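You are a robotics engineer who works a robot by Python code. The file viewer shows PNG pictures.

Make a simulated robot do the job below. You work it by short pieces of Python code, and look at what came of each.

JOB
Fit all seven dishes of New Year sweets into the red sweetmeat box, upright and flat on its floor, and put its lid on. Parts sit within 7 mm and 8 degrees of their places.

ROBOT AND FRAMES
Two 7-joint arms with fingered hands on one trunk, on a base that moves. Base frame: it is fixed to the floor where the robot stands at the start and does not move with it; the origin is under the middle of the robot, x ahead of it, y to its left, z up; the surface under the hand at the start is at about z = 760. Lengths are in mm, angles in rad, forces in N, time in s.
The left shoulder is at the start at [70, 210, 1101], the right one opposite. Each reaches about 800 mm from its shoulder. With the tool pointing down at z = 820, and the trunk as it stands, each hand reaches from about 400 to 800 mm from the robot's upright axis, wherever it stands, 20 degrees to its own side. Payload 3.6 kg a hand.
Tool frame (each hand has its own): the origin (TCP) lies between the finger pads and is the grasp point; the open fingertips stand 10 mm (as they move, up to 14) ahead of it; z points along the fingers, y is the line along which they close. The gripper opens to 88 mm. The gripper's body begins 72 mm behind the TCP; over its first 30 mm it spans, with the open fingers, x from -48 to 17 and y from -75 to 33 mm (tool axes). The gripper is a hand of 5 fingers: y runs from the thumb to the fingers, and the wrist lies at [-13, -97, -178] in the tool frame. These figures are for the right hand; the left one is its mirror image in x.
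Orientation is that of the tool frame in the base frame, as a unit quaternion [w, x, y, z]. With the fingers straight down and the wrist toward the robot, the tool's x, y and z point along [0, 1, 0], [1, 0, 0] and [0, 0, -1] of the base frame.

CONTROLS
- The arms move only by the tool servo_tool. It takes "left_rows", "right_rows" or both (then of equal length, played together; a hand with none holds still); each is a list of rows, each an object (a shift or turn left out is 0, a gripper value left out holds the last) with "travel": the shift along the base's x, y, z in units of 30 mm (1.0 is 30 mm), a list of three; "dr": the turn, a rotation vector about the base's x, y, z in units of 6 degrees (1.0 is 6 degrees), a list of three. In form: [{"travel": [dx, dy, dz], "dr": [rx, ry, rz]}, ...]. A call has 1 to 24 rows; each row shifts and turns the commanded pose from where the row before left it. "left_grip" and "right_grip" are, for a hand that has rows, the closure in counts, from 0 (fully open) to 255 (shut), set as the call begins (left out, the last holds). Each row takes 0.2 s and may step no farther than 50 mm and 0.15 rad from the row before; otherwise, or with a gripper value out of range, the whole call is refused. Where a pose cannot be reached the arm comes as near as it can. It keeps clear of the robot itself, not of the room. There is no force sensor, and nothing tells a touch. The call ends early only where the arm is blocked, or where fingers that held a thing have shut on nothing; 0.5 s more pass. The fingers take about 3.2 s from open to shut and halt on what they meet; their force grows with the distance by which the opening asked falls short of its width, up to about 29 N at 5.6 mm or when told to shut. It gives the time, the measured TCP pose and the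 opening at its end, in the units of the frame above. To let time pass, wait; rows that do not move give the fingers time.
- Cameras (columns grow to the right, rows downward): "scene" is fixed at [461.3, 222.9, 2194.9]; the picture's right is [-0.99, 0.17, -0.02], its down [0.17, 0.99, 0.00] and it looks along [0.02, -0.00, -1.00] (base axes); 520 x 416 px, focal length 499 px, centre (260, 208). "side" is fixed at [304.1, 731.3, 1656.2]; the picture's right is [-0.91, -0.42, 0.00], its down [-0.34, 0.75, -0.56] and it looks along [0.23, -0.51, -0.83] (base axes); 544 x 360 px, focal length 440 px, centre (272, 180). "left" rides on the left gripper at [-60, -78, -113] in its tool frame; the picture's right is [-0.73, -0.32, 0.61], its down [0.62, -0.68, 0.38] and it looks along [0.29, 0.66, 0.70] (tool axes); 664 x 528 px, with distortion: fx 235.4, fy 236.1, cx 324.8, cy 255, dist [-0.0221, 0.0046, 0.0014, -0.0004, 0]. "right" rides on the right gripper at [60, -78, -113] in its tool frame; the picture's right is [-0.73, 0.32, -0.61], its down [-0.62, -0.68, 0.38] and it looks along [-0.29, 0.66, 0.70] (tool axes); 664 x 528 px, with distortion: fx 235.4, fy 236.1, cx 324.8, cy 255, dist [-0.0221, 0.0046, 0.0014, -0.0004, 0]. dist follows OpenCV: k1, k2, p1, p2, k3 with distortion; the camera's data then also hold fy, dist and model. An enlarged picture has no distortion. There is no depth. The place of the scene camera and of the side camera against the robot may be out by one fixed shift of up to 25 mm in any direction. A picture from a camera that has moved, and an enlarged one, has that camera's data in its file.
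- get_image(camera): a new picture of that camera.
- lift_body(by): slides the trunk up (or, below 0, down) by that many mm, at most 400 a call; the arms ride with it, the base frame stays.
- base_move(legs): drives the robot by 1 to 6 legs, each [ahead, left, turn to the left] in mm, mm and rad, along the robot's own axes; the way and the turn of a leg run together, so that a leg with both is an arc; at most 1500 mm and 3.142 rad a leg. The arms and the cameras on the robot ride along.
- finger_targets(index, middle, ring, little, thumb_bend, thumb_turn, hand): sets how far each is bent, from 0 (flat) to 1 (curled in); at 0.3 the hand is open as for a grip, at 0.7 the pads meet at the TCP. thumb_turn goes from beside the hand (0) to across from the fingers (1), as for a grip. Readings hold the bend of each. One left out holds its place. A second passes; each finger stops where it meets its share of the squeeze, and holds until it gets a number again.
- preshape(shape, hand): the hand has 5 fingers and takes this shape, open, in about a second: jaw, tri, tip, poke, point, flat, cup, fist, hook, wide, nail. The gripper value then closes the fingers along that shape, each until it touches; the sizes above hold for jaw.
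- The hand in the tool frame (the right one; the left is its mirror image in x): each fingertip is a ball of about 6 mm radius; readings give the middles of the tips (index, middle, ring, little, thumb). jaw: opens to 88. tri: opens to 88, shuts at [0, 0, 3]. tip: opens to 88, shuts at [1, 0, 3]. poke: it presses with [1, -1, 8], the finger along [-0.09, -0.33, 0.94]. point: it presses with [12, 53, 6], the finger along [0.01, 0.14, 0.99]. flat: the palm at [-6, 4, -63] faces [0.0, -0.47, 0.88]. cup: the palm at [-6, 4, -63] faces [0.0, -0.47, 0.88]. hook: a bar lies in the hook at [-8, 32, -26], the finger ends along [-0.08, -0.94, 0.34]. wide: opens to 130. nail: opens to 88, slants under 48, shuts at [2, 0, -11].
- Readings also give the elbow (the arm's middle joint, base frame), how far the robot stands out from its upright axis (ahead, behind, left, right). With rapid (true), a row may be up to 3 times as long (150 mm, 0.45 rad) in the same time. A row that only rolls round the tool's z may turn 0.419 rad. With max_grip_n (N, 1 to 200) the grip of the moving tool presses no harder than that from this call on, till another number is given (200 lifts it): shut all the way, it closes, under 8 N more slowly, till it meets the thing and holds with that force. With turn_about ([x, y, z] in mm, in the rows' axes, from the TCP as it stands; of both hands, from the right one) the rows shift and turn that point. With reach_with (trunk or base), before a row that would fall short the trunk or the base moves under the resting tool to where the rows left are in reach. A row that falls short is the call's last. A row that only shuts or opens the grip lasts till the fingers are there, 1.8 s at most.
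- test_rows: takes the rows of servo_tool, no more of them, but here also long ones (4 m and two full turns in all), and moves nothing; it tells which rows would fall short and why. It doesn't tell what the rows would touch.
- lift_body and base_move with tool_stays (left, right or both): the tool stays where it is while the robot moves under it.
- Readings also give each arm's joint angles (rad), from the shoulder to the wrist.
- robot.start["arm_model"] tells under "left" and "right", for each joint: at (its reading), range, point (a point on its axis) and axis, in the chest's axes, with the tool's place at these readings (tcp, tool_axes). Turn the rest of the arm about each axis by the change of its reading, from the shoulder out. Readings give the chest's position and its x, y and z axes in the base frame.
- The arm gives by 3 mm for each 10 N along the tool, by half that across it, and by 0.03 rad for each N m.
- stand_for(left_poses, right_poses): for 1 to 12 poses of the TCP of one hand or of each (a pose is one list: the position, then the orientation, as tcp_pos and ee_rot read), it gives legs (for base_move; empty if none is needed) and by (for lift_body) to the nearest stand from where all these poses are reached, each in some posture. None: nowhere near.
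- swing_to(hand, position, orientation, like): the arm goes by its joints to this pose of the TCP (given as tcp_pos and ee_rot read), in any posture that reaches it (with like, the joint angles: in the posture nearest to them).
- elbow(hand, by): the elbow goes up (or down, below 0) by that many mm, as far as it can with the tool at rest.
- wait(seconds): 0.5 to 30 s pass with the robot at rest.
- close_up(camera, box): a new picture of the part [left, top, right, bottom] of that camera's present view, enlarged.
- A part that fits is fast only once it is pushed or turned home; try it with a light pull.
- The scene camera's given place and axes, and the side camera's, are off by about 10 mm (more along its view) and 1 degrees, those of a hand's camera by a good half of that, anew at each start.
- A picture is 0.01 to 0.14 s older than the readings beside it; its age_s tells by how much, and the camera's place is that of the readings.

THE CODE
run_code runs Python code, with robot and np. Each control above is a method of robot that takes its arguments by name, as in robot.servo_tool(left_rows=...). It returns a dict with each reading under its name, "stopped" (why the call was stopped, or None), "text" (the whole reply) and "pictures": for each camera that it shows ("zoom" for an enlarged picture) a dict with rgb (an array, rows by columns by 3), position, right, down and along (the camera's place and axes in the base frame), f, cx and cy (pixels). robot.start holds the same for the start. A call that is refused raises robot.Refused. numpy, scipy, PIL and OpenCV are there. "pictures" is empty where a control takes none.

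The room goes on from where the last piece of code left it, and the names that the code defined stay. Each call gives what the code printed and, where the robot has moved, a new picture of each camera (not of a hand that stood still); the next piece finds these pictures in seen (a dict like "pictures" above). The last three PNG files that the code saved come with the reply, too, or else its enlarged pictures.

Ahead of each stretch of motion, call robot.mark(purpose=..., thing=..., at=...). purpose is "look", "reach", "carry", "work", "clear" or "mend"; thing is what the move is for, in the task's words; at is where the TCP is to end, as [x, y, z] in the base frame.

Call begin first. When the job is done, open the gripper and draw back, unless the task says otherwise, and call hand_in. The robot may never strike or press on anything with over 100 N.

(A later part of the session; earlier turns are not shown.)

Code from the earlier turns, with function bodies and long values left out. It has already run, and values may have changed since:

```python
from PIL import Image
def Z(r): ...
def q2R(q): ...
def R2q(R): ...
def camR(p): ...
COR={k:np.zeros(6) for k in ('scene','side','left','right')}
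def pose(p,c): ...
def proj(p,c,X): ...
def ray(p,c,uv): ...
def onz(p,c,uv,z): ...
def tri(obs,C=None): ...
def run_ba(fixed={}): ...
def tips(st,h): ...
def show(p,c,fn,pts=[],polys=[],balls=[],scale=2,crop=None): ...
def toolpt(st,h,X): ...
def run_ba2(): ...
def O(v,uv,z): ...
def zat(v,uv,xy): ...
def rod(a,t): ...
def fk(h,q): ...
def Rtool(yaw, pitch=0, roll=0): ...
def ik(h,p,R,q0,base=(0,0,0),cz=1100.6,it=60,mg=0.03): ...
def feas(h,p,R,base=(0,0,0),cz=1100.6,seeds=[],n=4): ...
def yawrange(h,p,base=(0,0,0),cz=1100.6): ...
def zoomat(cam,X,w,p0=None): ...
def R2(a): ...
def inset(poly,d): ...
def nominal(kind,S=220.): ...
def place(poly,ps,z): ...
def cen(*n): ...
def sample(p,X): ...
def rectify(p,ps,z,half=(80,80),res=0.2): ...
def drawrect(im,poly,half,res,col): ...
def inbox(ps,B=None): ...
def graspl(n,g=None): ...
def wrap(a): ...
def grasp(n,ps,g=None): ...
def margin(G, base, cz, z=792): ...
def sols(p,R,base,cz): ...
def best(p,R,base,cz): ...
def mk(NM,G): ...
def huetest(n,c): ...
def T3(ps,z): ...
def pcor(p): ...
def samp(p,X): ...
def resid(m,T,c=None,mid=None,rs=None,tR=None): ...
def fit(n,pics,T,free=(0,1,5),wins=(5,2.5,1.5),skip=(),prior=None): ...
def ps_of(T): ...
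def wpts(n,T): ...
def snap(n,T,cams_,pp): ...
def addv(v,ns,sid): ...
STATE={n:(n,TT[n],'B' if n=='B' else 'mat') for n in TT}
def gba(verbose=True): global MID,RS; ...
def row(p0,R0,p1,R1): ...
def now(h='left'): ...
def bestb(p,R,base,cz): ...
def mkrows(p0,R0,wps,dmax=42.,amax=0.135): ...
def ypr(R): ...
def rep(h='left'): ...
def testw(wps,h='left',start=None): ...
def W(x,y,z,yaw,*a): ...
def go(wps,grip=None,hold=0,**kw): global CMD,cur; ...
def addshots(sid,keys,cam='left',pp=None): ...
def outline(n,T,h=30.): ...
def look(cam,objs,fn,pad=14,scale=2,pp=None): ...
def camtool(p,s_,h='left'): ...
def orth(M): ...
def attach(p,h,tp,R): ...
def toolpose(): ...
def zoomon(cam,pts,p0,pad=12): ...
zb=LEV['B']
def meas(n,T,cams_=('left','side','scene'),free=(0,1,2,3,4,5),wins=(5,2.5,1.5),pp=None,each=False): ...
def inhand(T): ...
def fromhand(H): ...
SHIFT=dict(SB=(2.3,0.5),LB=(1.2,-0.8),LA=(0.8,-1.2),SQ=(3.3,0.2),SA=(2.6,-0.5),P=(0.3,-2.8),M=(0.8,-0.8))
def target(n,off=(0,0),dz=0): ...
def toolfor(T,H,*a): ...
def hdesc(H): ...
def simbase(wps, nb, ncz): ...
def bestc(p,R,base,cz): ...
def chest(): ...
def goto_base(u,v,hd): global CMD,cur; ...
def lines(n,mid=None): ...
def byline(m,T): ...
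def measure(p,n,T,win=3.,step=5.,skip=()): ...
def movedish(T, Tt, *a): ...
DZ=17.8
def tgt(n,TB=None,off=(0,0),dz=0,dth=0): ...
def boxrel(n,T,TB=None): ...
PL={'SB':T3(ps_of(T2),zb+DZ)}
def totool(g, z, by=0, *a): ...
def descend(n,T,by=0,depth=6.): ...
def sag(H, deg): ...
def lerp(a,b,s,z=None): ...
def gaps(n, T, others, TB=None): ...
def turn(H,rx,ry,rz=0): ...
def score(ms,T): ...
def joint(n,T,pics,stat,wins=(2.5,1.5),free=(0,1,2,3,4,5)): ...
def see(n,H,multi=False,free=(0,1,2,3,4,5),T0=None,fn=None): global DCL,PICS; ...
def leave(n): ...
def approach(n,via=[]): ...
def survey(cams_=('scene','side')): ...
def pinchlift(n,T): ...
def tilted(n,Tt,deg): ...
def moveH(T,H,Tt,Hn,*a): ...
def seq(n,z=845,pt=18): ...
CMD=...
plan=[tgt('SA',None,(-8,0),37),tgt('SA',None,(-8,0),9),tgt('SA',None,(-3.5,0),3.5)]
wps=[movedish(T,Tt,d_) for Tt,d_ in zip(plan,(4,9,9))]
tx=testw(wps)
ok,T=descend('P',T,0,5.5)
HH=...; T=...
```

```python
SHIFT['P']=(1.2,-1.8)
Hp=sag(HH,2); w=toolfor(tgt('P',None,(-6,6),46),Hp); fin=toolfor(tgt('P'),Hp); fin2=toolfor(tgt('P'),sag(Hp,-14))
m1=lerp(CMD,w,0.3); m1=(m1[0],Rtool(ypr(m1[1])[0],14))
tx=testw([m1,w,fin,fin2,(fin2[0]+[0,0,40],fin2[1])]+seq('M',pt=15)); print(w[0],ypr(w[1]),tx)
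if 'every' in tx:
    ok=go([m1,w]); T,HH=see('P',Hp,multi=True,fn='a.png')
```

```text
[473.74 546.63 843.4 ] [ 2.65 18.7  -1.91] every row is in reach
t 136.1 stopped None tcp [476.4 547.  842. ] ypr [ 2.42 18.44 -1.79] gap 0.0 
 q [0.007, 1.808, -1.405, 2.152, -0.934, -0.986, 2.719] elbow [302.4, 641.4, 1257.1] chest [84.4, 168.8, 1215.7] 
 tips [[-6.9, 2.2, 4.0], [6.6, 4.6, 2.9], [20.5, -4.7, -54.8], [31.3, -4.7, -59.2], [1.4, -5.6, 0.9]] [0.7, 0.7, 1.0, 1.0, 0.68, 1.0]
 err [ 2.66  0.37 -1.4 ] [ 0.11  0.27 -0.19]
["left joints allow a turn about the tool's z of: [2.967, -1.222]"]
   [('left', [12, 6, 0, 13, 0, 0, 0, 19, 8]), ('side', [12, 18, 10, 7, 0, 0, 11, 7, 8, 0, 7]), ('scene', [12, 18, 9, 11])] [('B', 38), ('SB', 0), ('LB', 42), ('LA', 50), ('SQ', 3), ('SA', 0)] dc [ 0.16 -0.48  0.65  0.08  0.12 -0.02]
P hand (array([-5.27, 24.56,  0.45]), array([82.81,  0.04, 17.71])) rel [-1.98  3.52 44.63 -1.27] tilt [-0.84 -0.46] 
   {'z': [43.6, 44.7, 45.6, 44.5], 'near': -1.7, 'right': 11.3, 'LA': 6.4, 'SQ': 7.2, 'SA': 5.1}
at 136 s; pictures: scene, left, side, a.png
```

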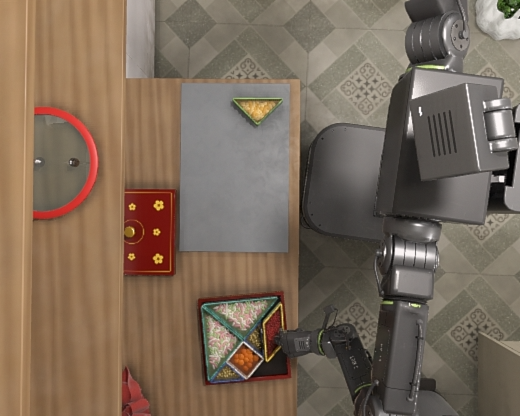

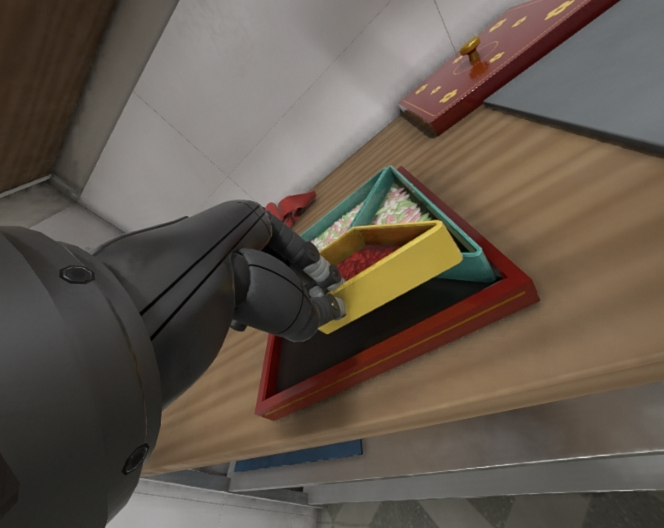

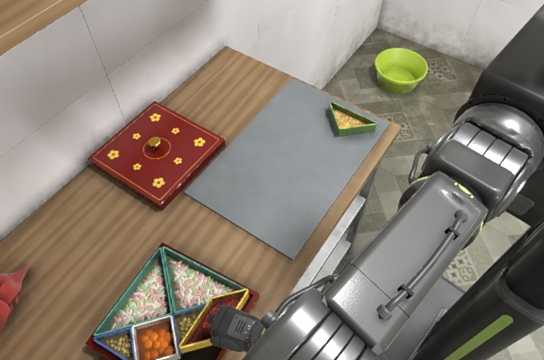

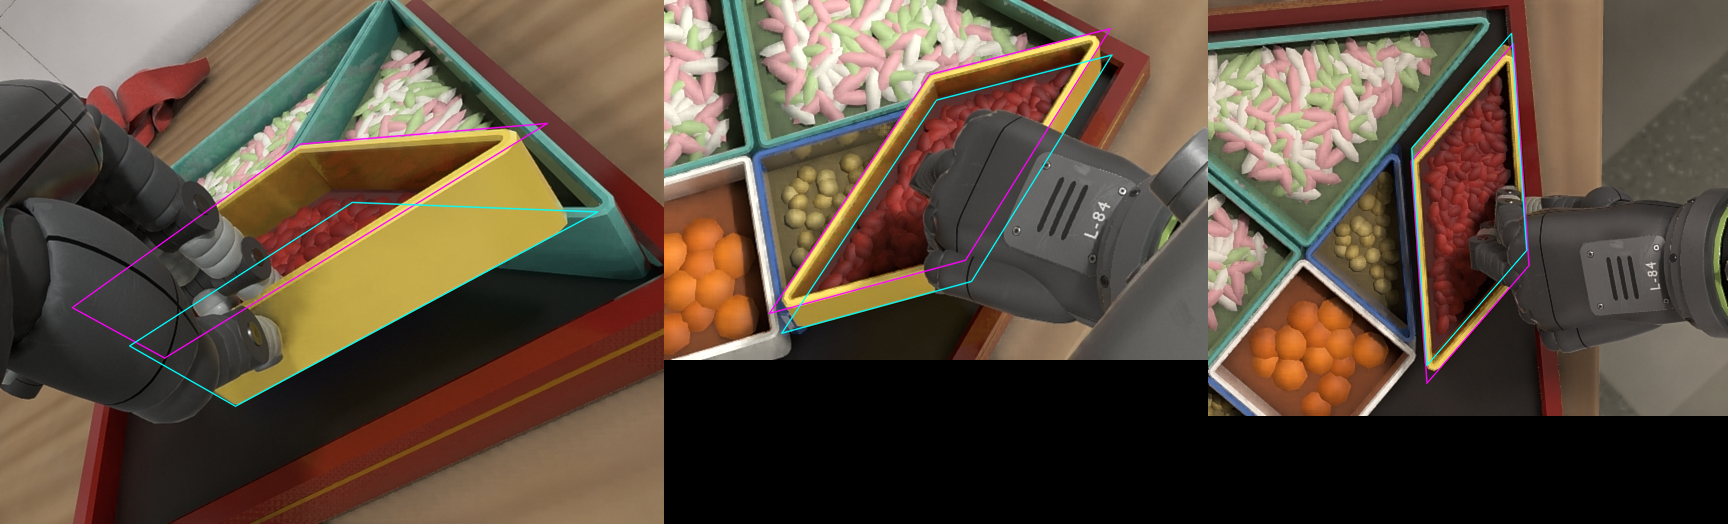

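```python
plan=[tgt('P',None,(-3,5),36),tgt('P',None,(-3,5),26),tgt('P',None,(0,4.5),17)]
wps=[movedish(T,Tt,7) for Tt in plan]; tx=testw(wps); print(tx)
if 'every' in tx:
    ok=go(wps); T,HH=see('P',HH,fn='a.png'); g_=gaps('P',T,PL)
    if ok and max(g_['z'])<23 and g_['near']>-1.5 and g_['SA']>0:
        wps=[movedish(T,tgt('P',None,(0,4),14),4),movedish(T,tgt('P',None,(0,3),3),5),moveH(T,HH,tgt('P',None,(0,1.5),0.8),sag(HH,-13),3)]
        tx=testw(wps); print(tx)
        if 'every' in tx: ok=go(wps); T,HH=see('P',sag(HH,-13),fn='a.png')
```

```text
every row is in reach
t 138.3 stopped None tcp [479.1 545.9 813.6] ypr [ 3.95 17.76 -2.18] gap 0.0 
 q [0.009, 1.716, -1.396, 2.079, -0.902, -0.977, 2.695] elbow [305.2, 643.8, 1233.5] chest [84.4, 168.9, 1215.7] 
 tips [[-6.9, 2.2, 4.0], [6.6, 4.6, 2.9], [20.5, -4.7, -54.8], [31.3, -4.7, -59.2], [1.4, -5.6, 0.9]] [0.7, 0.7, 1.0, 1.0, 0.68, 1.0]
 err [ 2.23  0.78 -2.49] [ 0.16  0.09 -0.05]
["left joints allow a turn about the tool's z of: [3.142, -1.222]"]
   [('left', [12, 6, 0, 13, 0, 0, 0, 19, 8]), ('side', [12, 18, 10, 7, 0, 0, 9, 7, 8, 0, 7]), ('scene', [12, 18, 9, 10])] [('B', 26), ('SB', 0), ('LB', 53), ('LA', 41), ('SQ', 8), ('SA', 7)] dc [-0.41  0.09  0.76 -0.12 -0.01  0.18]
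P hand (array([-5.36, 24.74,  0.62]), array([82.78,  0.18, 17.71])) rel [ 0.37  4.59 15.79  0.27] tilt [-0.05 -0.47] 
   {'z': [15.2, 15.6, 16.4, 16.0], 'near': 2.0, 'right': 11.8, 'LA': 5.6, 'SQ': 5.9, 'SA': 4.2}
every row is in reach
t 140.0 stopped None tcp [479.5 542.3 798.7] ypr [ 3.19  4.47 -2.72] gap 0.0 
 q [0.035, 1.749, -1.3, 2.063, -0.66, -0.661, 2.546] elbow [307.9, 641.7, 1241.6] chest [84.5, 168.8, 1215.7] 
 tips [[-6.6, 2.8, 3.1], [7.8, 2.7, 1.8], [20.5, -4.7, -54.8], [31.3, -4.7, -59.2], [0.3, -6.7, 2.0]] [0.7, 0.71, 1.0, 1.0, 0.68, 1.0]
 err [ 1.48  1.89 -2.75] [-0.04  0.3  -0.18]
["left joints allow a turn about the tool's z of: [0.524, -1.396]"]
   [('left', [12, 5, 0, 14, 0, 0, 0, 4, 8]), ('side', [12, 18, 8, 7, 0, 0, 9, 6, 7, 0, 4]), ('scene', [12, 17, 6, 15])] [('B', 26), ('SB', 0), ('LB', 51), ('LA', 74), ('SQ', 5), ('SA', 17)] dc [ 0.79 -0.51 -0.28 -0.03 -0.09 -0.08]
P hand (array([-4.18, 23.69, -4.8 ]), array([85.52,  2.72,  5.6 ])) rel [-0.21  0.41  0.93  2.64] tilt [ 0.87 -0.38] 
   {'z': [0.8, 0.4, 1.0, 1.5], 'near': 0.1, 'right': 6.6, 'LA': 0.7, 'SQ': 11.0, 'SA': 4.2}
at 140 s; pictures: scene, left, side, a.png
```

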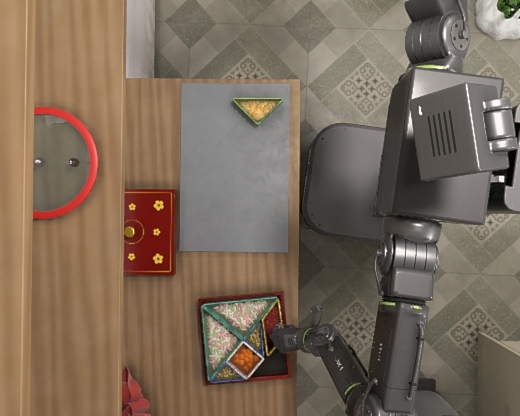

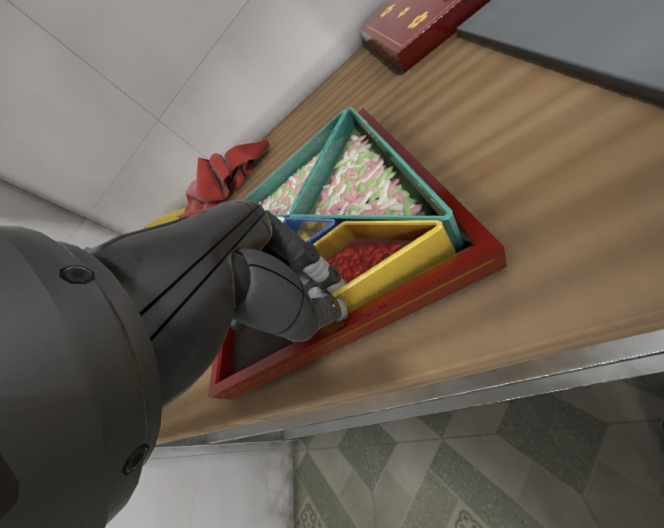

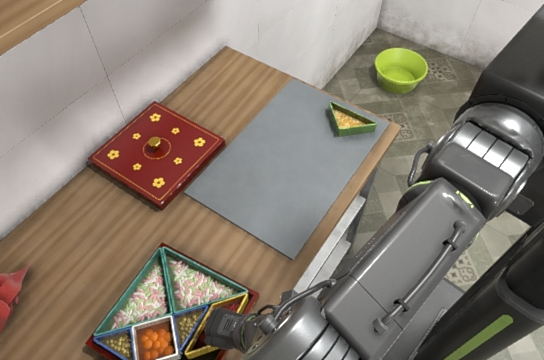

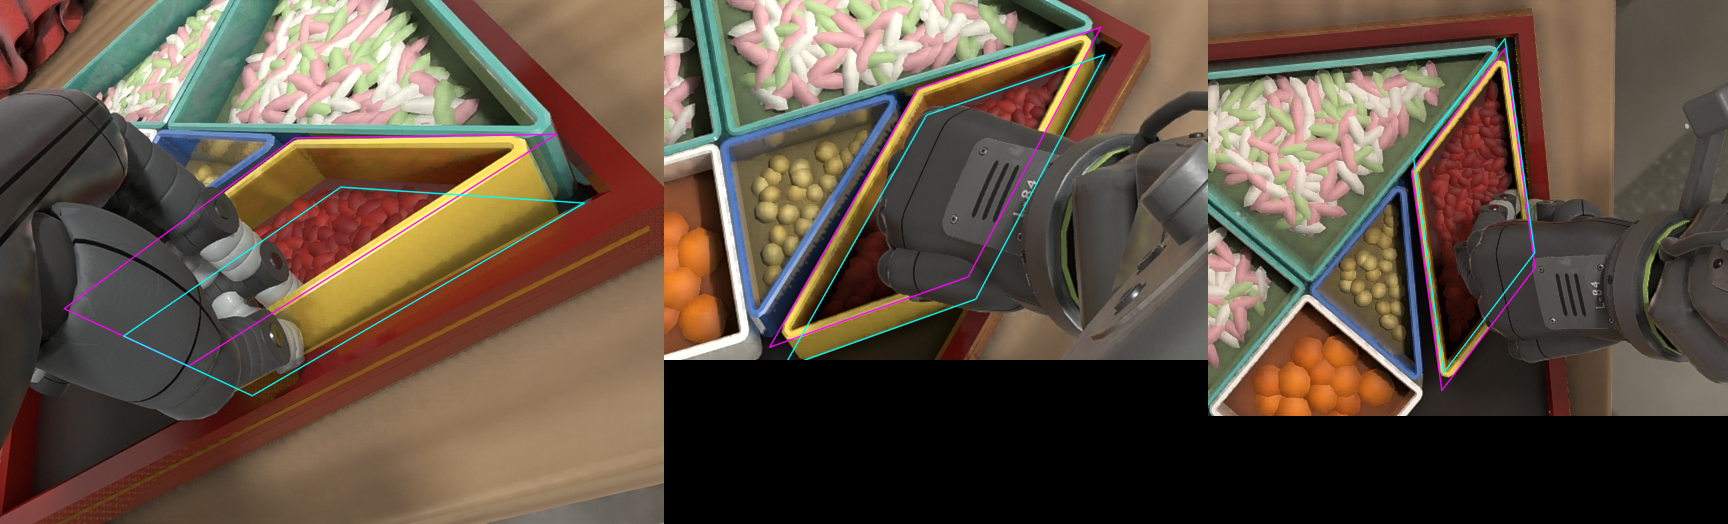

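```python
ok=go([movedish(T,tgt('P',None,(0,0),0.4),1.6)]); T,HH=see('P',HH); rel=boxrel('P',T)
if ok and abs(rel[3])<1.3 and np.linalg.norm(rel[:2]-SHIFT['P'])<1.8:
    PL['P']=T3(ps_of(T),zb+DZ)
    if leave('P'):
        ok,T=approach('M'); survey()
```

```text
t 140.8 stopped None tcp [480.1 539.6 799. ] ypr [ 0.62  5.42 -2.87] gap 0.0 
 q [0.038, 1.747, -1.312, 2.047, -0.735, -0.648, 2.58] elbow [307.9, 641.7, 1241.6] chest [84.4, 168.9, 1215.7] 
 tips [[-6.6, 2.8, 3.1], [7.8, 2.7, 1.8], [20.5, -4.7, -54.8], [31.3, -4.7, -59.2], [0.3, -6.7, 2.0]] [0.7, 0.71, 1.0, 1.0, 0.68, 1.0]
 err [ 0.76  0.36 -1.54] [ 0.26  0.2  -0.11]
["left joints allow a turn about the tool's z of: [0.524, -1.571]"]
   [('left', [5, 0, 0, 14, 0, 0, 0, 17, 5]), ('side', [3, 5, 0, 4, 0, 0, 0, 0, 8, 0, 3]), ('scene', [3, 0, 0, 3, 0, 0, 0, 0, 2])] [('B', 26), ('SB', 0), ('LB', 46), ('LA', 77), ('SQ', 2), ('SA', 16)] dc [-0.4  -0.33  0.96 -0.36  0.   -0.04]
P hand (array([-4.02, 26.63, -0.78]), array([83.25, -2.67,  3.02])) rel [ 4.71 -2.72 -2.86 -2.47] tilt [-1.9   5.06] 
   {'z': [2.4, 0.5, -7.9, -5.9], 'near': 3.8, 'right': 4.4, 'LA': -3.8, 'SQ': 7.0, 'SA': -3.6}
at 141 s; pictures: scene, side, 795_zoom.png, 796_zoom.png, 797_zoom.png
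```

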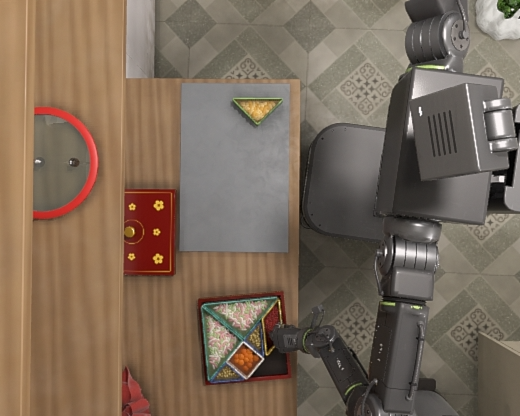

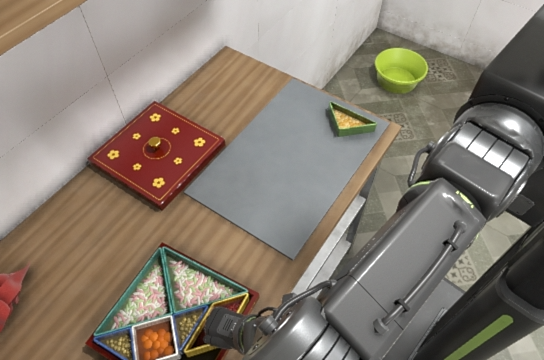

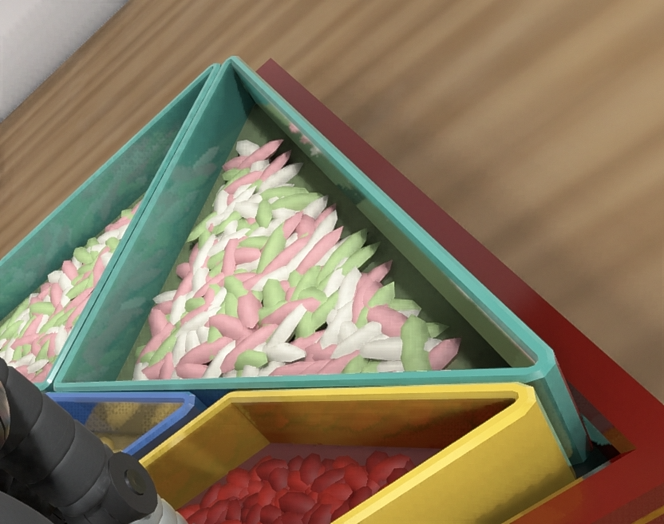

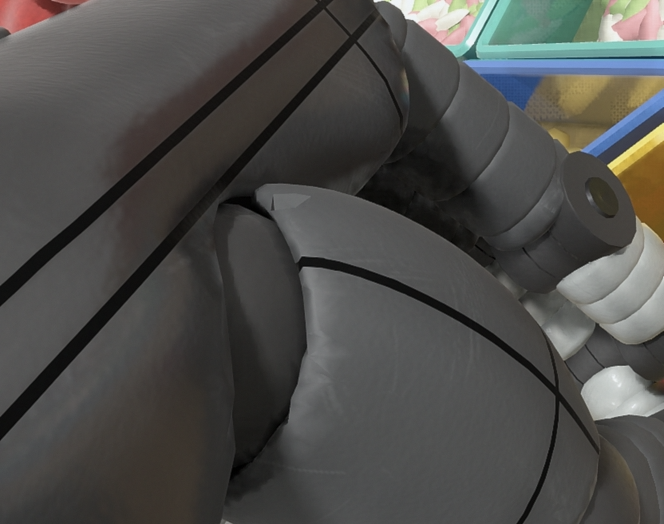

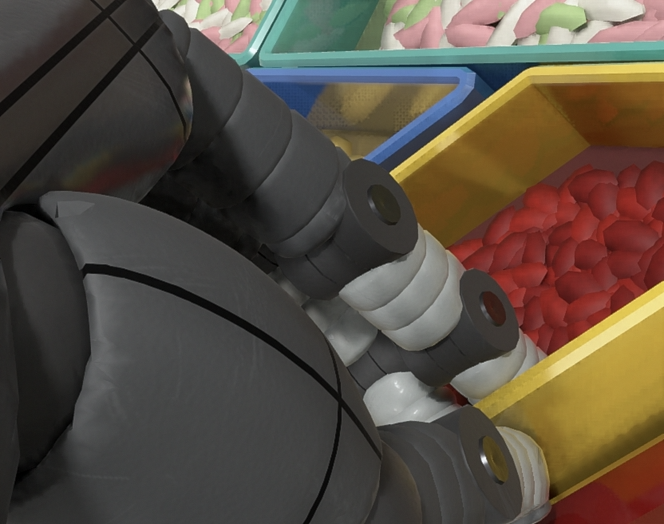

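```python
def see(n,H,multi=False,free=(0,1,2,3,4,5),fn=None):
    pp={c:robot.get_image(camera=c)['pictures'][c] for c in ('left','side','scene')}
    T0=fromhand(H); pts=np.concatenate(outline(n,T0)+[wpts(n,T0)])
    pics=[p for p in (zoomon(c,pts,pp[c],28 if c=='left' else 6) for c in pp) if p is not None]
    c=[]
    for rx,ry in ([(a,b) for a in (-8,-4,0,4,8) for b in (-5,0,5)] if multi else [(0,0),(4,0),(-4,0)]):
        for sub,wins in ((pics[:1],(5,2.5,1.5)),(pics,(3,1.5))):
            Tc,info,ms=fit(n,sub,fromhand(turn(H,rx,ry)),free=free,wins=wins)
            if len(sub)==1: Tc,info,ms=fit(n,pics,Tc,free=free,wins=(1.8,))
            c.append((sum(np.sqrt(np.bincount(m['i'][np.abs(resid(m,Tc))<0.9],minlength=1)).sum() for m in ms if len(m['i'])),Tc))
    T=max(c,key=lambda a:a[0])[1]
    stat=[(k,Tk,p) for k,Tk in [('B',STATE['B'][1])]+[(k,PL[k]) for k in PL if k!=n] for p in snap(k,Tk,['left'],pp)]
    T,dc=joint(n,T,pics,stat,free=free)
    t0_,R0_=pose(pics[0],COR['left']); t1_,R1_=pose(pics[0],COR['left']+dc); Rd=R0_@R1_.T
    Hn=inhand((t0_+Rd@(T[0]-t1_),Rd@T[1]))
    print(n,'hand',hdesc(Hn),'rel',boxrel(n,T),'tilt',np.degrees(T[1][:2,2]),'\n  ',gaps(n,T,[k for k in PL if k!=n]))
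    if fn:
        ims=[show(p,pcor(p),None,polys=outline(n,T),scale=1) for p in pics]; h=max(i.shape[0] for i in ims)
        Image.fromarray(np.hstack([np.pad(i,((0,h-i.shape[0]),(0,0),(0,0))) for i in ims])).save(fn)
    return T,Hn
T,HH=see('P',inhand(tgt('P',None,(0,0),0.6)),fn='a.png'); rel=boxrel('P',T)
if abs(rel[3])<1.3 and np.linalg.norm(rel[:2]-SHIFT['P'])<1.8 and abs(rel[2])<2:
    PL['P']=T3(ps_of(T),zb+DZ)
    if leave('P'):
        ok,T=approach('M'); survey()
```

```text
[('left', [12, 5, 0, 14, 0, 0, 0, 0, 8]), ('side', [12, 18, 8, 8, 0, 0, 10, 7, 8, 0, 8]), ('scene', [12, 17, 6, 15])] [('B', 26), ('SB', 0), ('LB', 46), ('LA', 75), ('SQ', 3), ('SA', 16)] dc [-0.23 -0.42  1.21 -0.36 -0.03 -0.05]
P hand (array([-3.81, 23.47, -4.74]), array([86.2 ,  2.58,  6.23])) rel [ 0.6  -1.32  0.63  0.87] tilt [ 0.87 -0.19] 
   {'z': [0.8, 0.2, 0.5, 1.1], 'near': 1.7, 'right': 5.5, 'LA': 1.0, 'SQ': 10.5, 'SA': 4.0}
t 142.4 stopped None tcp [480.1 539.3 799.2] ypr [ 0.62  5.42 -2.87] gap 21.1 
 q [0.038, 1.747, -1.312, 2.049, -0.737, -0.648, 2.58] elbow [307.9, 641.7, 1241.6] chest [84.3, 168.8, 1215.7] 
 tips [[-6.2, 15.8, 3.2], [7.7, 14.8, 2.6], [20.7, -5.0, -47.9], [30.5, -6.8, -52.7], [0.1, -17.3, 1.8]] [0.61, 0.62, 0.96, 0.97, 0.6, 1.0]
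 err [ 0.76  0.06 -1.34] [ 0.26  0.2  -0.11]
["left joints allow a turn about the tool's z of: [0.524, -1.571]"]
every row is in reach
t 147.5 stopped None tcp [434.6 -41.1 820.8] ypr [-54.72  -0.22   0.07] gap 21.0 
 q [0.621, 0.23, -1.306, 1.822, 0.239, -1.258, 0.752] elbow [399.0, 334.4, 970.0] chest [85.1, 167.1, 1214.2] 
 tips [[-7.0, 14.5, 3.4], [7.7, 14.8, 2.6], [21.2, -6.2, -45.8], [30.5, -7.0, -51.9], [0.1, -17.3, 1.8]] [0.61, 0.62, 0.95, 0.96, 0.6, 1.0]
 err [ 6.17  2.57 -1.2 ] [ 0.22  0.07 -0.01]
["left joints allow a turn about the tool's z of: [2.618, -0.175]"]
M [448.61 -71.28 801.32] 80.08 tilt [0. 0.] [('left', [21, 6, 14, 0, 0, 17, 7], 0.07)]
[448.29 -71.75  80.28]
wall in tool [-5.9  -1.59 19.48]
box [587.   560.52  -3.77] [[23, 23, 23, 23], [12, 23, 23, 4]]
SB [ 1.41  0.35 -0.   -0.24] True [[17, 12, 12], [13, 10, 12]] {'z': [0.0, 0.0, 0.0], 'far': 5.7, 'left': 1.2, 'LB': 1.2, 'SQ': 0.3}
LB [ 0.83 -0.57 -0.    0.16] True [[20, 27, 27], [20, 27, 27]] {'z': [0.0, 0.0, 0.0], 'far': 0.6, 'left': 7.6, 'right': 6.7, 'SB': 1.2, 'LA': 1.7, 'SQ': 0.7, 'SA': 0.8}
LA [ 0.26 -1.   -0.    0.42] True [[20, 27, 27], [20, 27, 27]] {'z': [0.0, 0.0, 0.0], 'far': 6.6, 'near': 7.6, 'right': -0.0, 'LB': 1.7, 'SQ': 4.5, 'SA': 0.2, 'P': 0.4}
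SQ [ 2.78  0.5  -0.   -0.12] True [[12, 12, 12, 12], [12, 12, 11, 3]] {'z': [0.0, 0.0, 0.0, 0.0], 'left': 2.8, 'SB': 0.3, 'LB': 0.6, 'LA': 4.6, 'SA': 0.6, 'P': 10.2}
SA [ 3.36  1.03 -0.   -0.16] True [[17, 12, 12], [17, 12, 12]] {'z': [0.0, 0.0, 0.0], 'LB': 0.8, 'LA': 0.2, 'SQ': 0.6, 'P': 3.6}
P [ 0.01 -0.6  -0.    1.74] True [[12, 18, 12, 18], [12, 18, 12, 18]] {'z': [0.0, 0.0, 0.0, 0.0], 'near': 0.9, 'right': 5.9, 'LA': 0.5, 'SQ': 10.8, 'SA': 4.1}
at 147 s; pictures: scene, left, side, a.png
```

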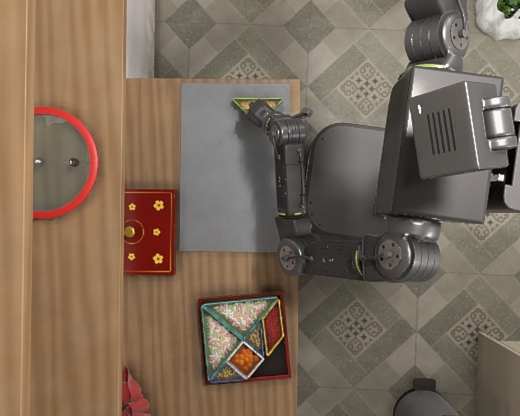

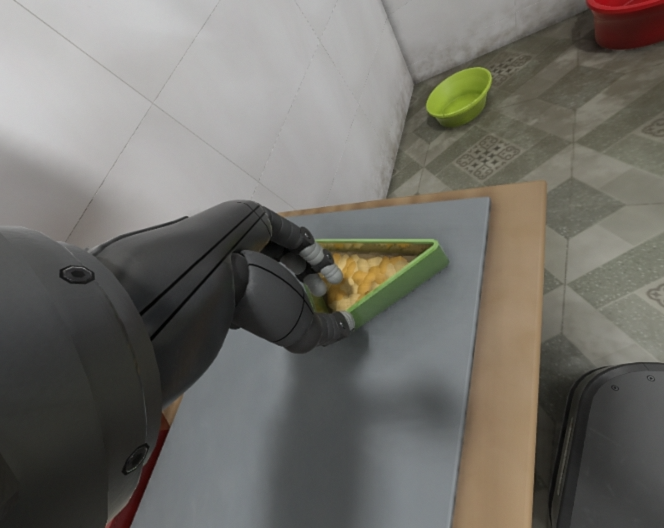

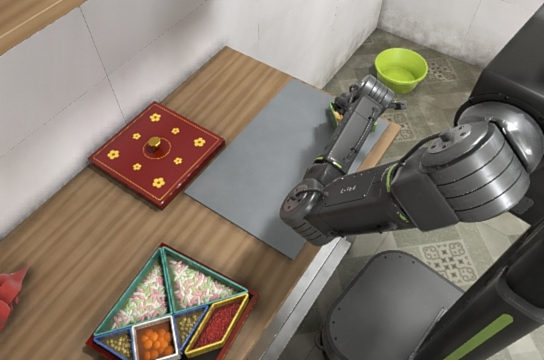

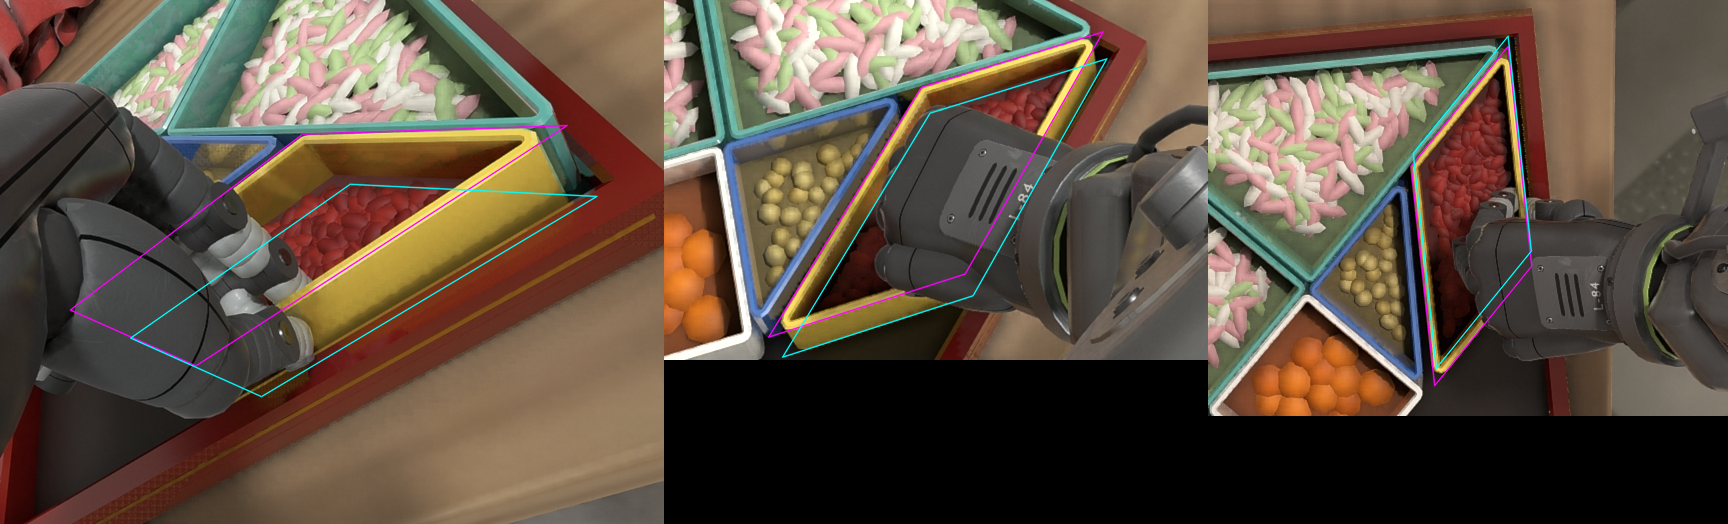

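```python
for s_ in [(0,0),(1,-1),(1.5,0),(-4,4)]:
    SHIFT['M']=s_; print(s_,gaps('M',tgt('M'),PL))
SHIFT['M']=(0.8,-0.3)
print(testw(seq('M',pt=20)[1:]))
ok,T=descend('M',T,0,5.5)
if ok: T,HH=pinchlift('M',T)
```

```text
(0, 0) {'z': [0.0, 0.0, 0.0], 'near': 1.7, 'left': 1.7, 'SB': 8.3, 'SQ': 2.9, 'SA': 8.6, 'P': -0.2}
(1, -1) {'z': [0.0, 0.0, 0.0], 'near': 2.7, 'left': 2.7, 'SB': 8.3, 'SQ': 1.5, 'SA': 7.1, 'P': -1.7}
(1.5, 0) {'z': [0.0, 0.0, 0.0], 'near': 3.2, 'left': 1.7, 'SB': 7.3, 'SQ': 1.9, 'SA': 7.5, 'P': -1.3}
(-4, 4) {'z': [0.0, 0.0, 0.0], 'near': -2.3, 'left': -2.3, 'SB': 13.2, 'SQ': 8.6, 'SA': 14.2, 'P': 5.4}
every row is in reach
t 148.8 stopped None tcp [424.7 -44.4 794.9] ypr [-54.98   0.18   0.18] gap 21.0 
 q [0.581, 0.218, -1.332, 1.766, 0.183, -1.194, 0.763] elbow [387.8, 336.8, 964.3] chest [85.0, 167.0, 1214.2] 
 tips [[-7.0, 14.5, 3.4], [7.7, 14.8, 2.6], [21.2, -6.2, -45.8], [30.5, -7.0, -51.9], [0.1, -17.3, 1.8]] [0.61, 0.62, 0.95, 0.96, 0.6, 1.0]
 err [ 2.03  1.31 -2.12] [ 0.18 -0.18 -0.07]
["left joints allow a turn about the tool's z of: [2.443, -0.349]"]
M [446.99 -70.9  801.27] 80.17 tilt [0. 0.] [('left', [16, 0, 15, 0, 0, 13, 7], 0.09)]
wall in tool [ 2.98  0.13 -6.36]
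t 150.2 stopped None tcp [424.8 -44.3 794.9] ypr [-54.94   0.11  -0.03] gap 0.1 
 q [0.581, 0.218, -1.332, 1.768, 0.183, -1.194, 0.763] elbow [388.5, 336.6, 963.4] chest [85.2, 167.0, 1214.1] 
 tips [[-8.1, 3.1, 4.3], [6.5, 4.4, 2.2], [20.4, -6.1, -48.8], [29.5, -7.8, -53.0], [-0.4, -6.5, 1.8]] [0.69, 0.71, 0.97, 0.98, 0.7, 1.0]
 err [ 2.13  1.41 -2.12] [ 0.11  0.03 -0.03]
["left joints allow a turn about the tool's z of: [2.443, -0.349]"]
   [('left', [20, 0, 11, 0, 0, 17, 7, 0, 3]), ('side', [3, 18, 1, 0, 18]), ('scene', [25, 12, 6])] [] dc [-0.33 -0.42  1.07  0.03 -0.02 -0.  ]
M hand (array([ 2.3 , 32.81, -5.68]), array([133.72,   0.32,   0.14])) rel [ -25.07 -712.39   -4.31  -52.43] tilt [ 0.02 -0.21] 
   {'z': [-4.3, -4.5, -4.2], 'near': -61.3, 'right': -561.9}
t 151.6 stopped None tcp [424.  -44.6 849.2] ypr [-54.94  -0.     0.  ] gap 0.1 
 q [0.677, 0.223, -1.326, 1.902, 0.269, -1.344, 0.796] elbow [408.9, 331.2, 981.6] chest [85.3, 166.9, 1213.9] 
 tips [[-8.1, 3.1, 4.3], [7.7, 4.8, 2.7], [21.0, -4.7, -54.5], [30.4, -5.5, -58.2], [1.7, -6.4, 2.0]] [0.69, 0.7, 1.0, 1.0, 0.7, 1.0]
 err [ 1.33  1.11 -3.82] [ 0.22  0.07 -0.03]
["left joints allow a turn about the tool's z of: [2.618, -0.175]"]
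   [('left', [25, 0, 11, 0, 0, 14, 7]), ('side', [2, 15, 0, 0, 3, 2, 7]), ('scene', [25, 13, 5, 0, 0, 4])] [] dc [-0.03 -0.39  0.14  0.06 -0.01  0.02]
M hand (array([-0.84, 34.99,  1.59]), array([126.7 ,   8.8 ,   9.46])) rel [ -29.58 -713.51   43.12  -58.76] tilt [  6.2  -11.13] 
   {'z': [51.6, 29.4, 50.9], 'near': -68.2, 'right': -565.9}
at 152 s; pictures: scene, left, side, a.png
```

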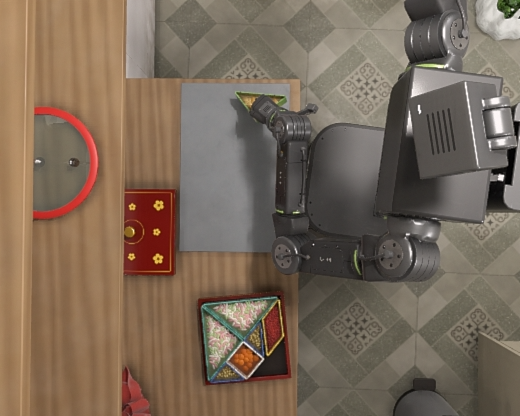

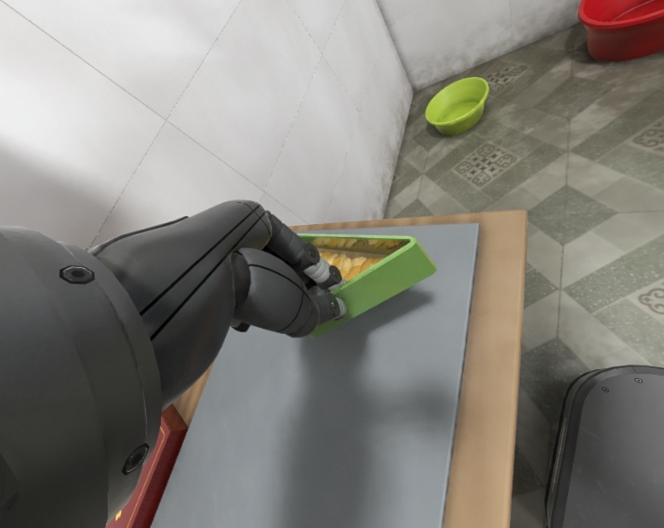

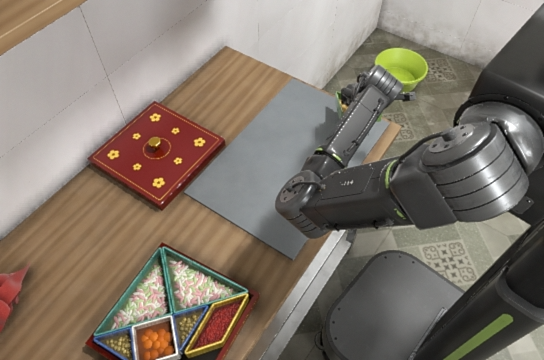

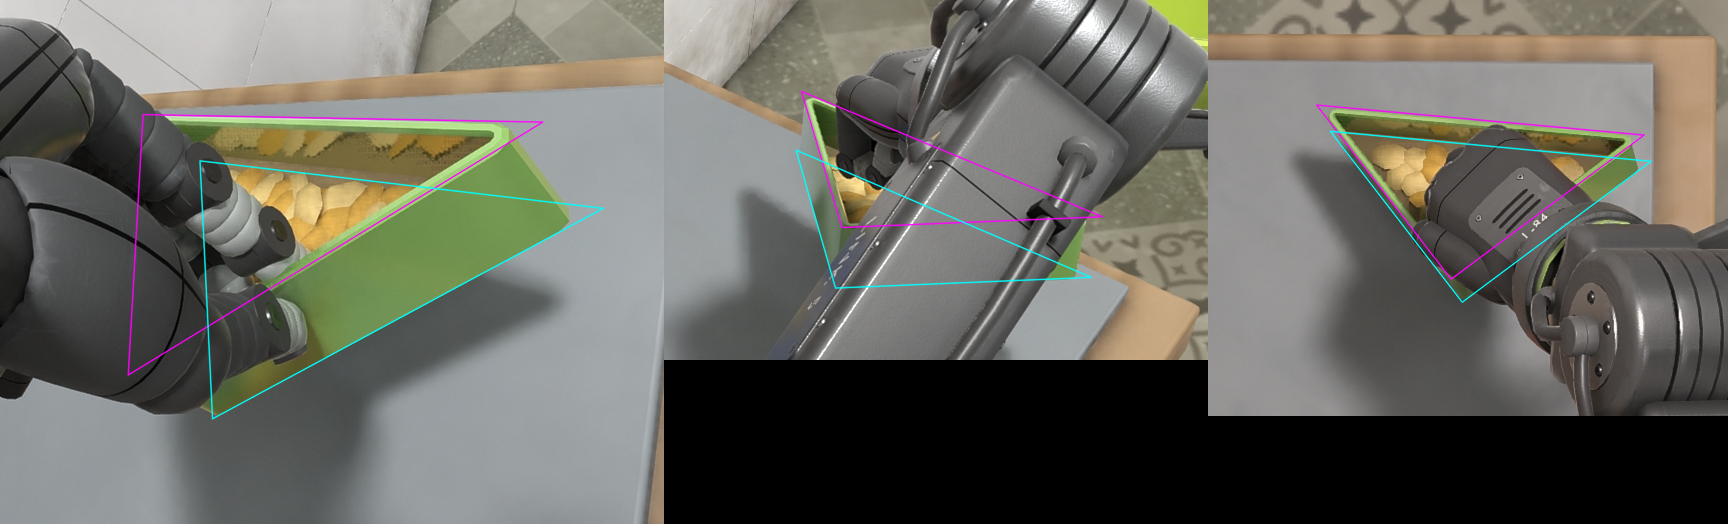

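```python
Hp=sag(HH,2); w=toolfor(tgt('M',None,(-7,5),48),Hp); fin=toolfor(tgt('M'),Hp); fin2=toolfor(tgt('M'),sag(Hp,-10))
m1=lerp(CMD,w,0.3,858); m1=(m1[0],Rtool(ypr(m1[1])[0],10)); m2=lerp(m1,w,0.85,858)
tx=testw([m1,m2,w,fin,fin2]); print(w[0],ypr(w[1]),tx)
if 'every' in tx:
    ok=go([m1,m2,w]); T,HH=see('M',Hp,multi=True,fn='a.png')
```

```text
[478.24 642.2  846.36] [ 3.97 14.82 -1.35] left hand would fall short: row 2 (row 2: joint 4 at its end (1 is at the shoulder); short by 297.0 mm and 0.436 rad; another posture of the arm reaches the last pose; with reach_with the robot looks for a place from which the rows are in reach)
at 152 s; pictures: scene, side
```

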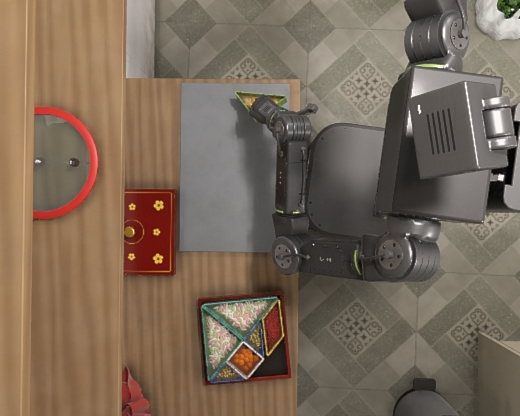

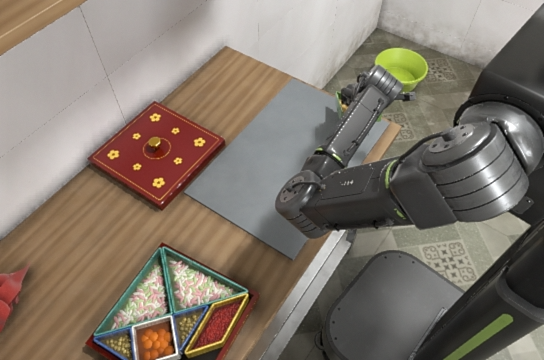

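```python
for x1,x2 in ((490,505),(520,530),(550,560)):
    wps=[(np.array([x1,170,854.]),Rtool(-38,10)),(np.array([x2,400,856.]),Rtool(-18,13)),w]
    tx=testw(wps+[fin,fin2]); print(x1,tx[:150])
    if 'every' in tx: break
if 'every' in tx:
    ok=go(wps); T,HH=see('M',Hp,multi=True,fn='a.png')
```

```text
490 every row is in reach
t 156.7 stopped None tcp [480.4 643.4 846.1] ypr [ 4.11 14.58 -1.51] gap 0.1 
 q [0.49, 1.895, -1.806, 1.901, -1.182, -0.66, 3.007] elbow [261.3, 648.6, 1273.2] chest [84.1, 169.8, 1214.8] 
 tips [[-8.1, 3.1, 4.3], [7.7, 4.8, 2.7], [22.4, -4.4, -55.1], [30.7, -4.4, -59.2], [0.4, -6.1, 2.4]] [0.69, 0.7, 1.0, 1.0, 0.7, 1.0]
 err [ 2.16  1.2  -0.26] [-0.17  0.23  0.1 ]
["left joints allow a turn about the tool's z of: [0.0, -2.094]"]
   [('left', [23, 0, 10, 0, 0, 19, 8, 0, 3]), ('side', [15, 0, 5]), ('scene', [26, 14, 10, 5, 0, 0, 1, 2])] [('B', 20), ('SB', 34), ('LB', 79), ('LA', 73), ('SQ', 30), ('SA', 32), ('P', 55)] dc [ 0.45  0.39  1.35 -0.15 -0.01  0.08]
M hand (array([ 0.76, 34.57,  1.39]), array([130.1 ,   9.07,   9.57])) rel [-4.27  8.15 47.36  3.56] tilt [-1.36  0.59] 
   {'z': [47.2, 48.6, 46.3], 'near': -4.2, 'left': -10.2, 'SQ': 11.5, 'P': 5.6}
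at 157 s; pictures: scene, left, side, a.png
```

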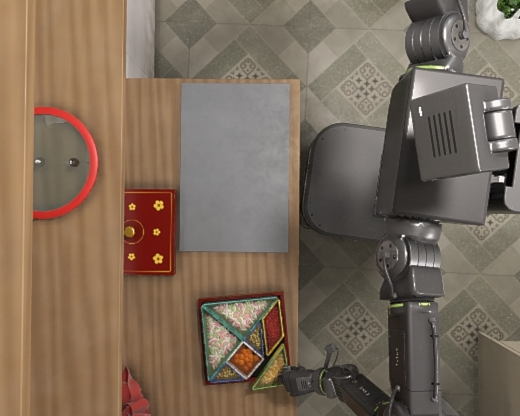

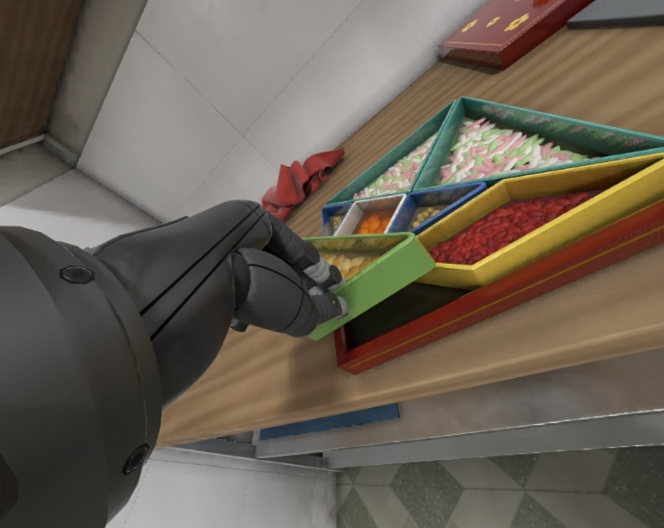

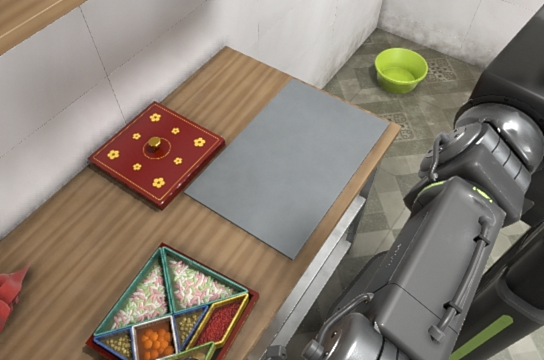

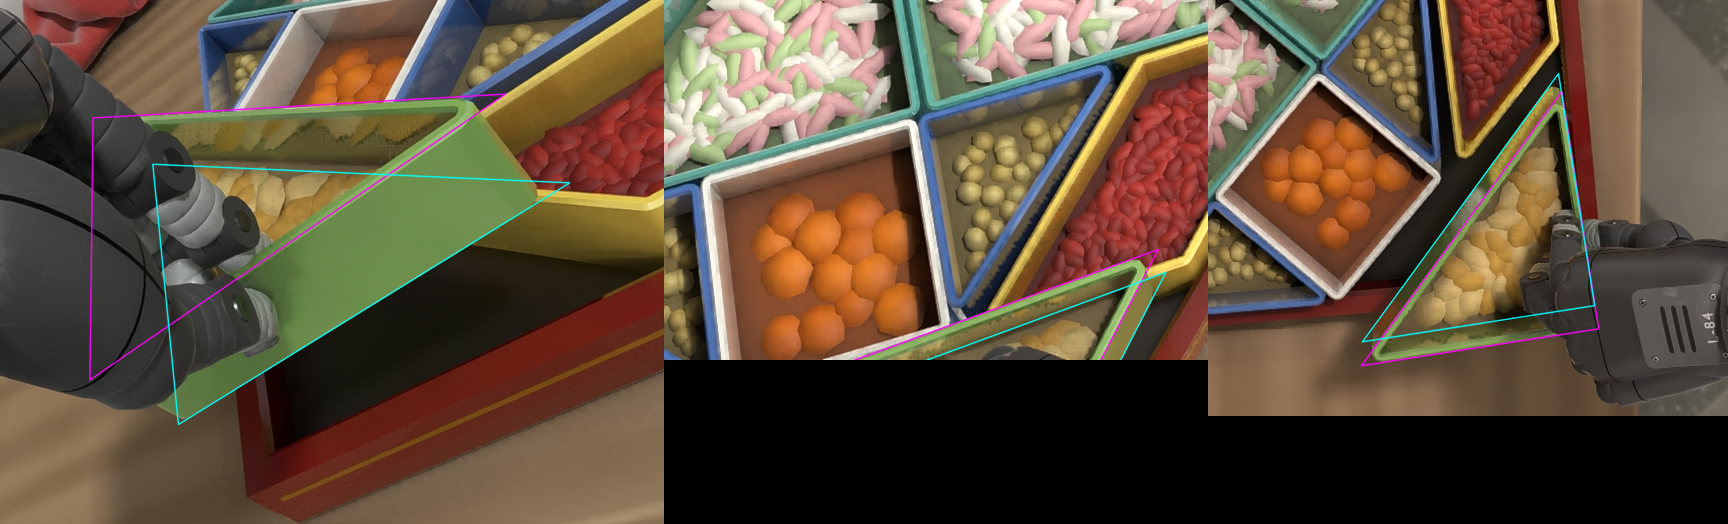

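```python
plan=[tgt('M',None,(-5,4.5),37),tgt('M',None,(-5,4.5),26),tgt('M',None,(-1.5,1),18)]
wps=[movedish(T,Tt,7) for Tt in plan]; tx=testw(wps+[movedish(T,tgt('M')),moveH(T,HH,tgt('M'),sag(HH,-9))]); print(tx)
if 'every' in tx:
    ok=go(wps); T,HH=see('M',HH,fn='a.png')
```

```text
every row is in reach
t 158.2 stopped None tcp [482.3 637.9 816.2] ypr [ 0.41 13.32 -0.7 ] gap 0.1 
 q [0.613, 1.819, -1.92, 1.819, -1.253, -0.625, 3.005] elbow [264.2, 649.9, 1250.5] chest [83.7, 169.3, 1215.0] 
 tips [[-8.1, 3.1, 4.3], [7.7, 4.8, 2.7], [22.4, -4.4, -55.1], [30.7, -4.4, -59.2], [0.4, -6.1, 2.4]] [0.69, 0.7, 1.0, 1.0, 0.7, 1.0]
 err [ 0.93  1.32 -1.57] [-0.05  0.18  0.16]
["left joints allow a turn about the tool's z of: [0.0, -2.094]"]
   [('left', [22, 0, 11, 0, 0, 19, 6, 0, 2]), ('side', [10, 0, 4]), ('scene', [26, 15, 10, 2, 0, 0, 0, 2])] [('B', 11), ('SB', 41), ('LB', 77), ('LA', 74), ('SQ', 36), ('SA', 41), ('P', 55)] dc [-0.95  0.39  0.55 -0.02  0.09 -0.02]
M hand (array([ 0.79, 34.56,  1.31]), array([130.19,   9.09,   9.52])) rel [-2.16  1.11 18.14  0.05] tilt [-0.15  0.04] 
   {'z': [18.1, 18.3, 18.0], 'near': -0.5, 'left': 0.5, 'SB': 9.9, 'SQ': 5.2, 'SA': 10.8, 'P': 2.0}
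at 158 s; pictures: scene, left, side, a.png
```

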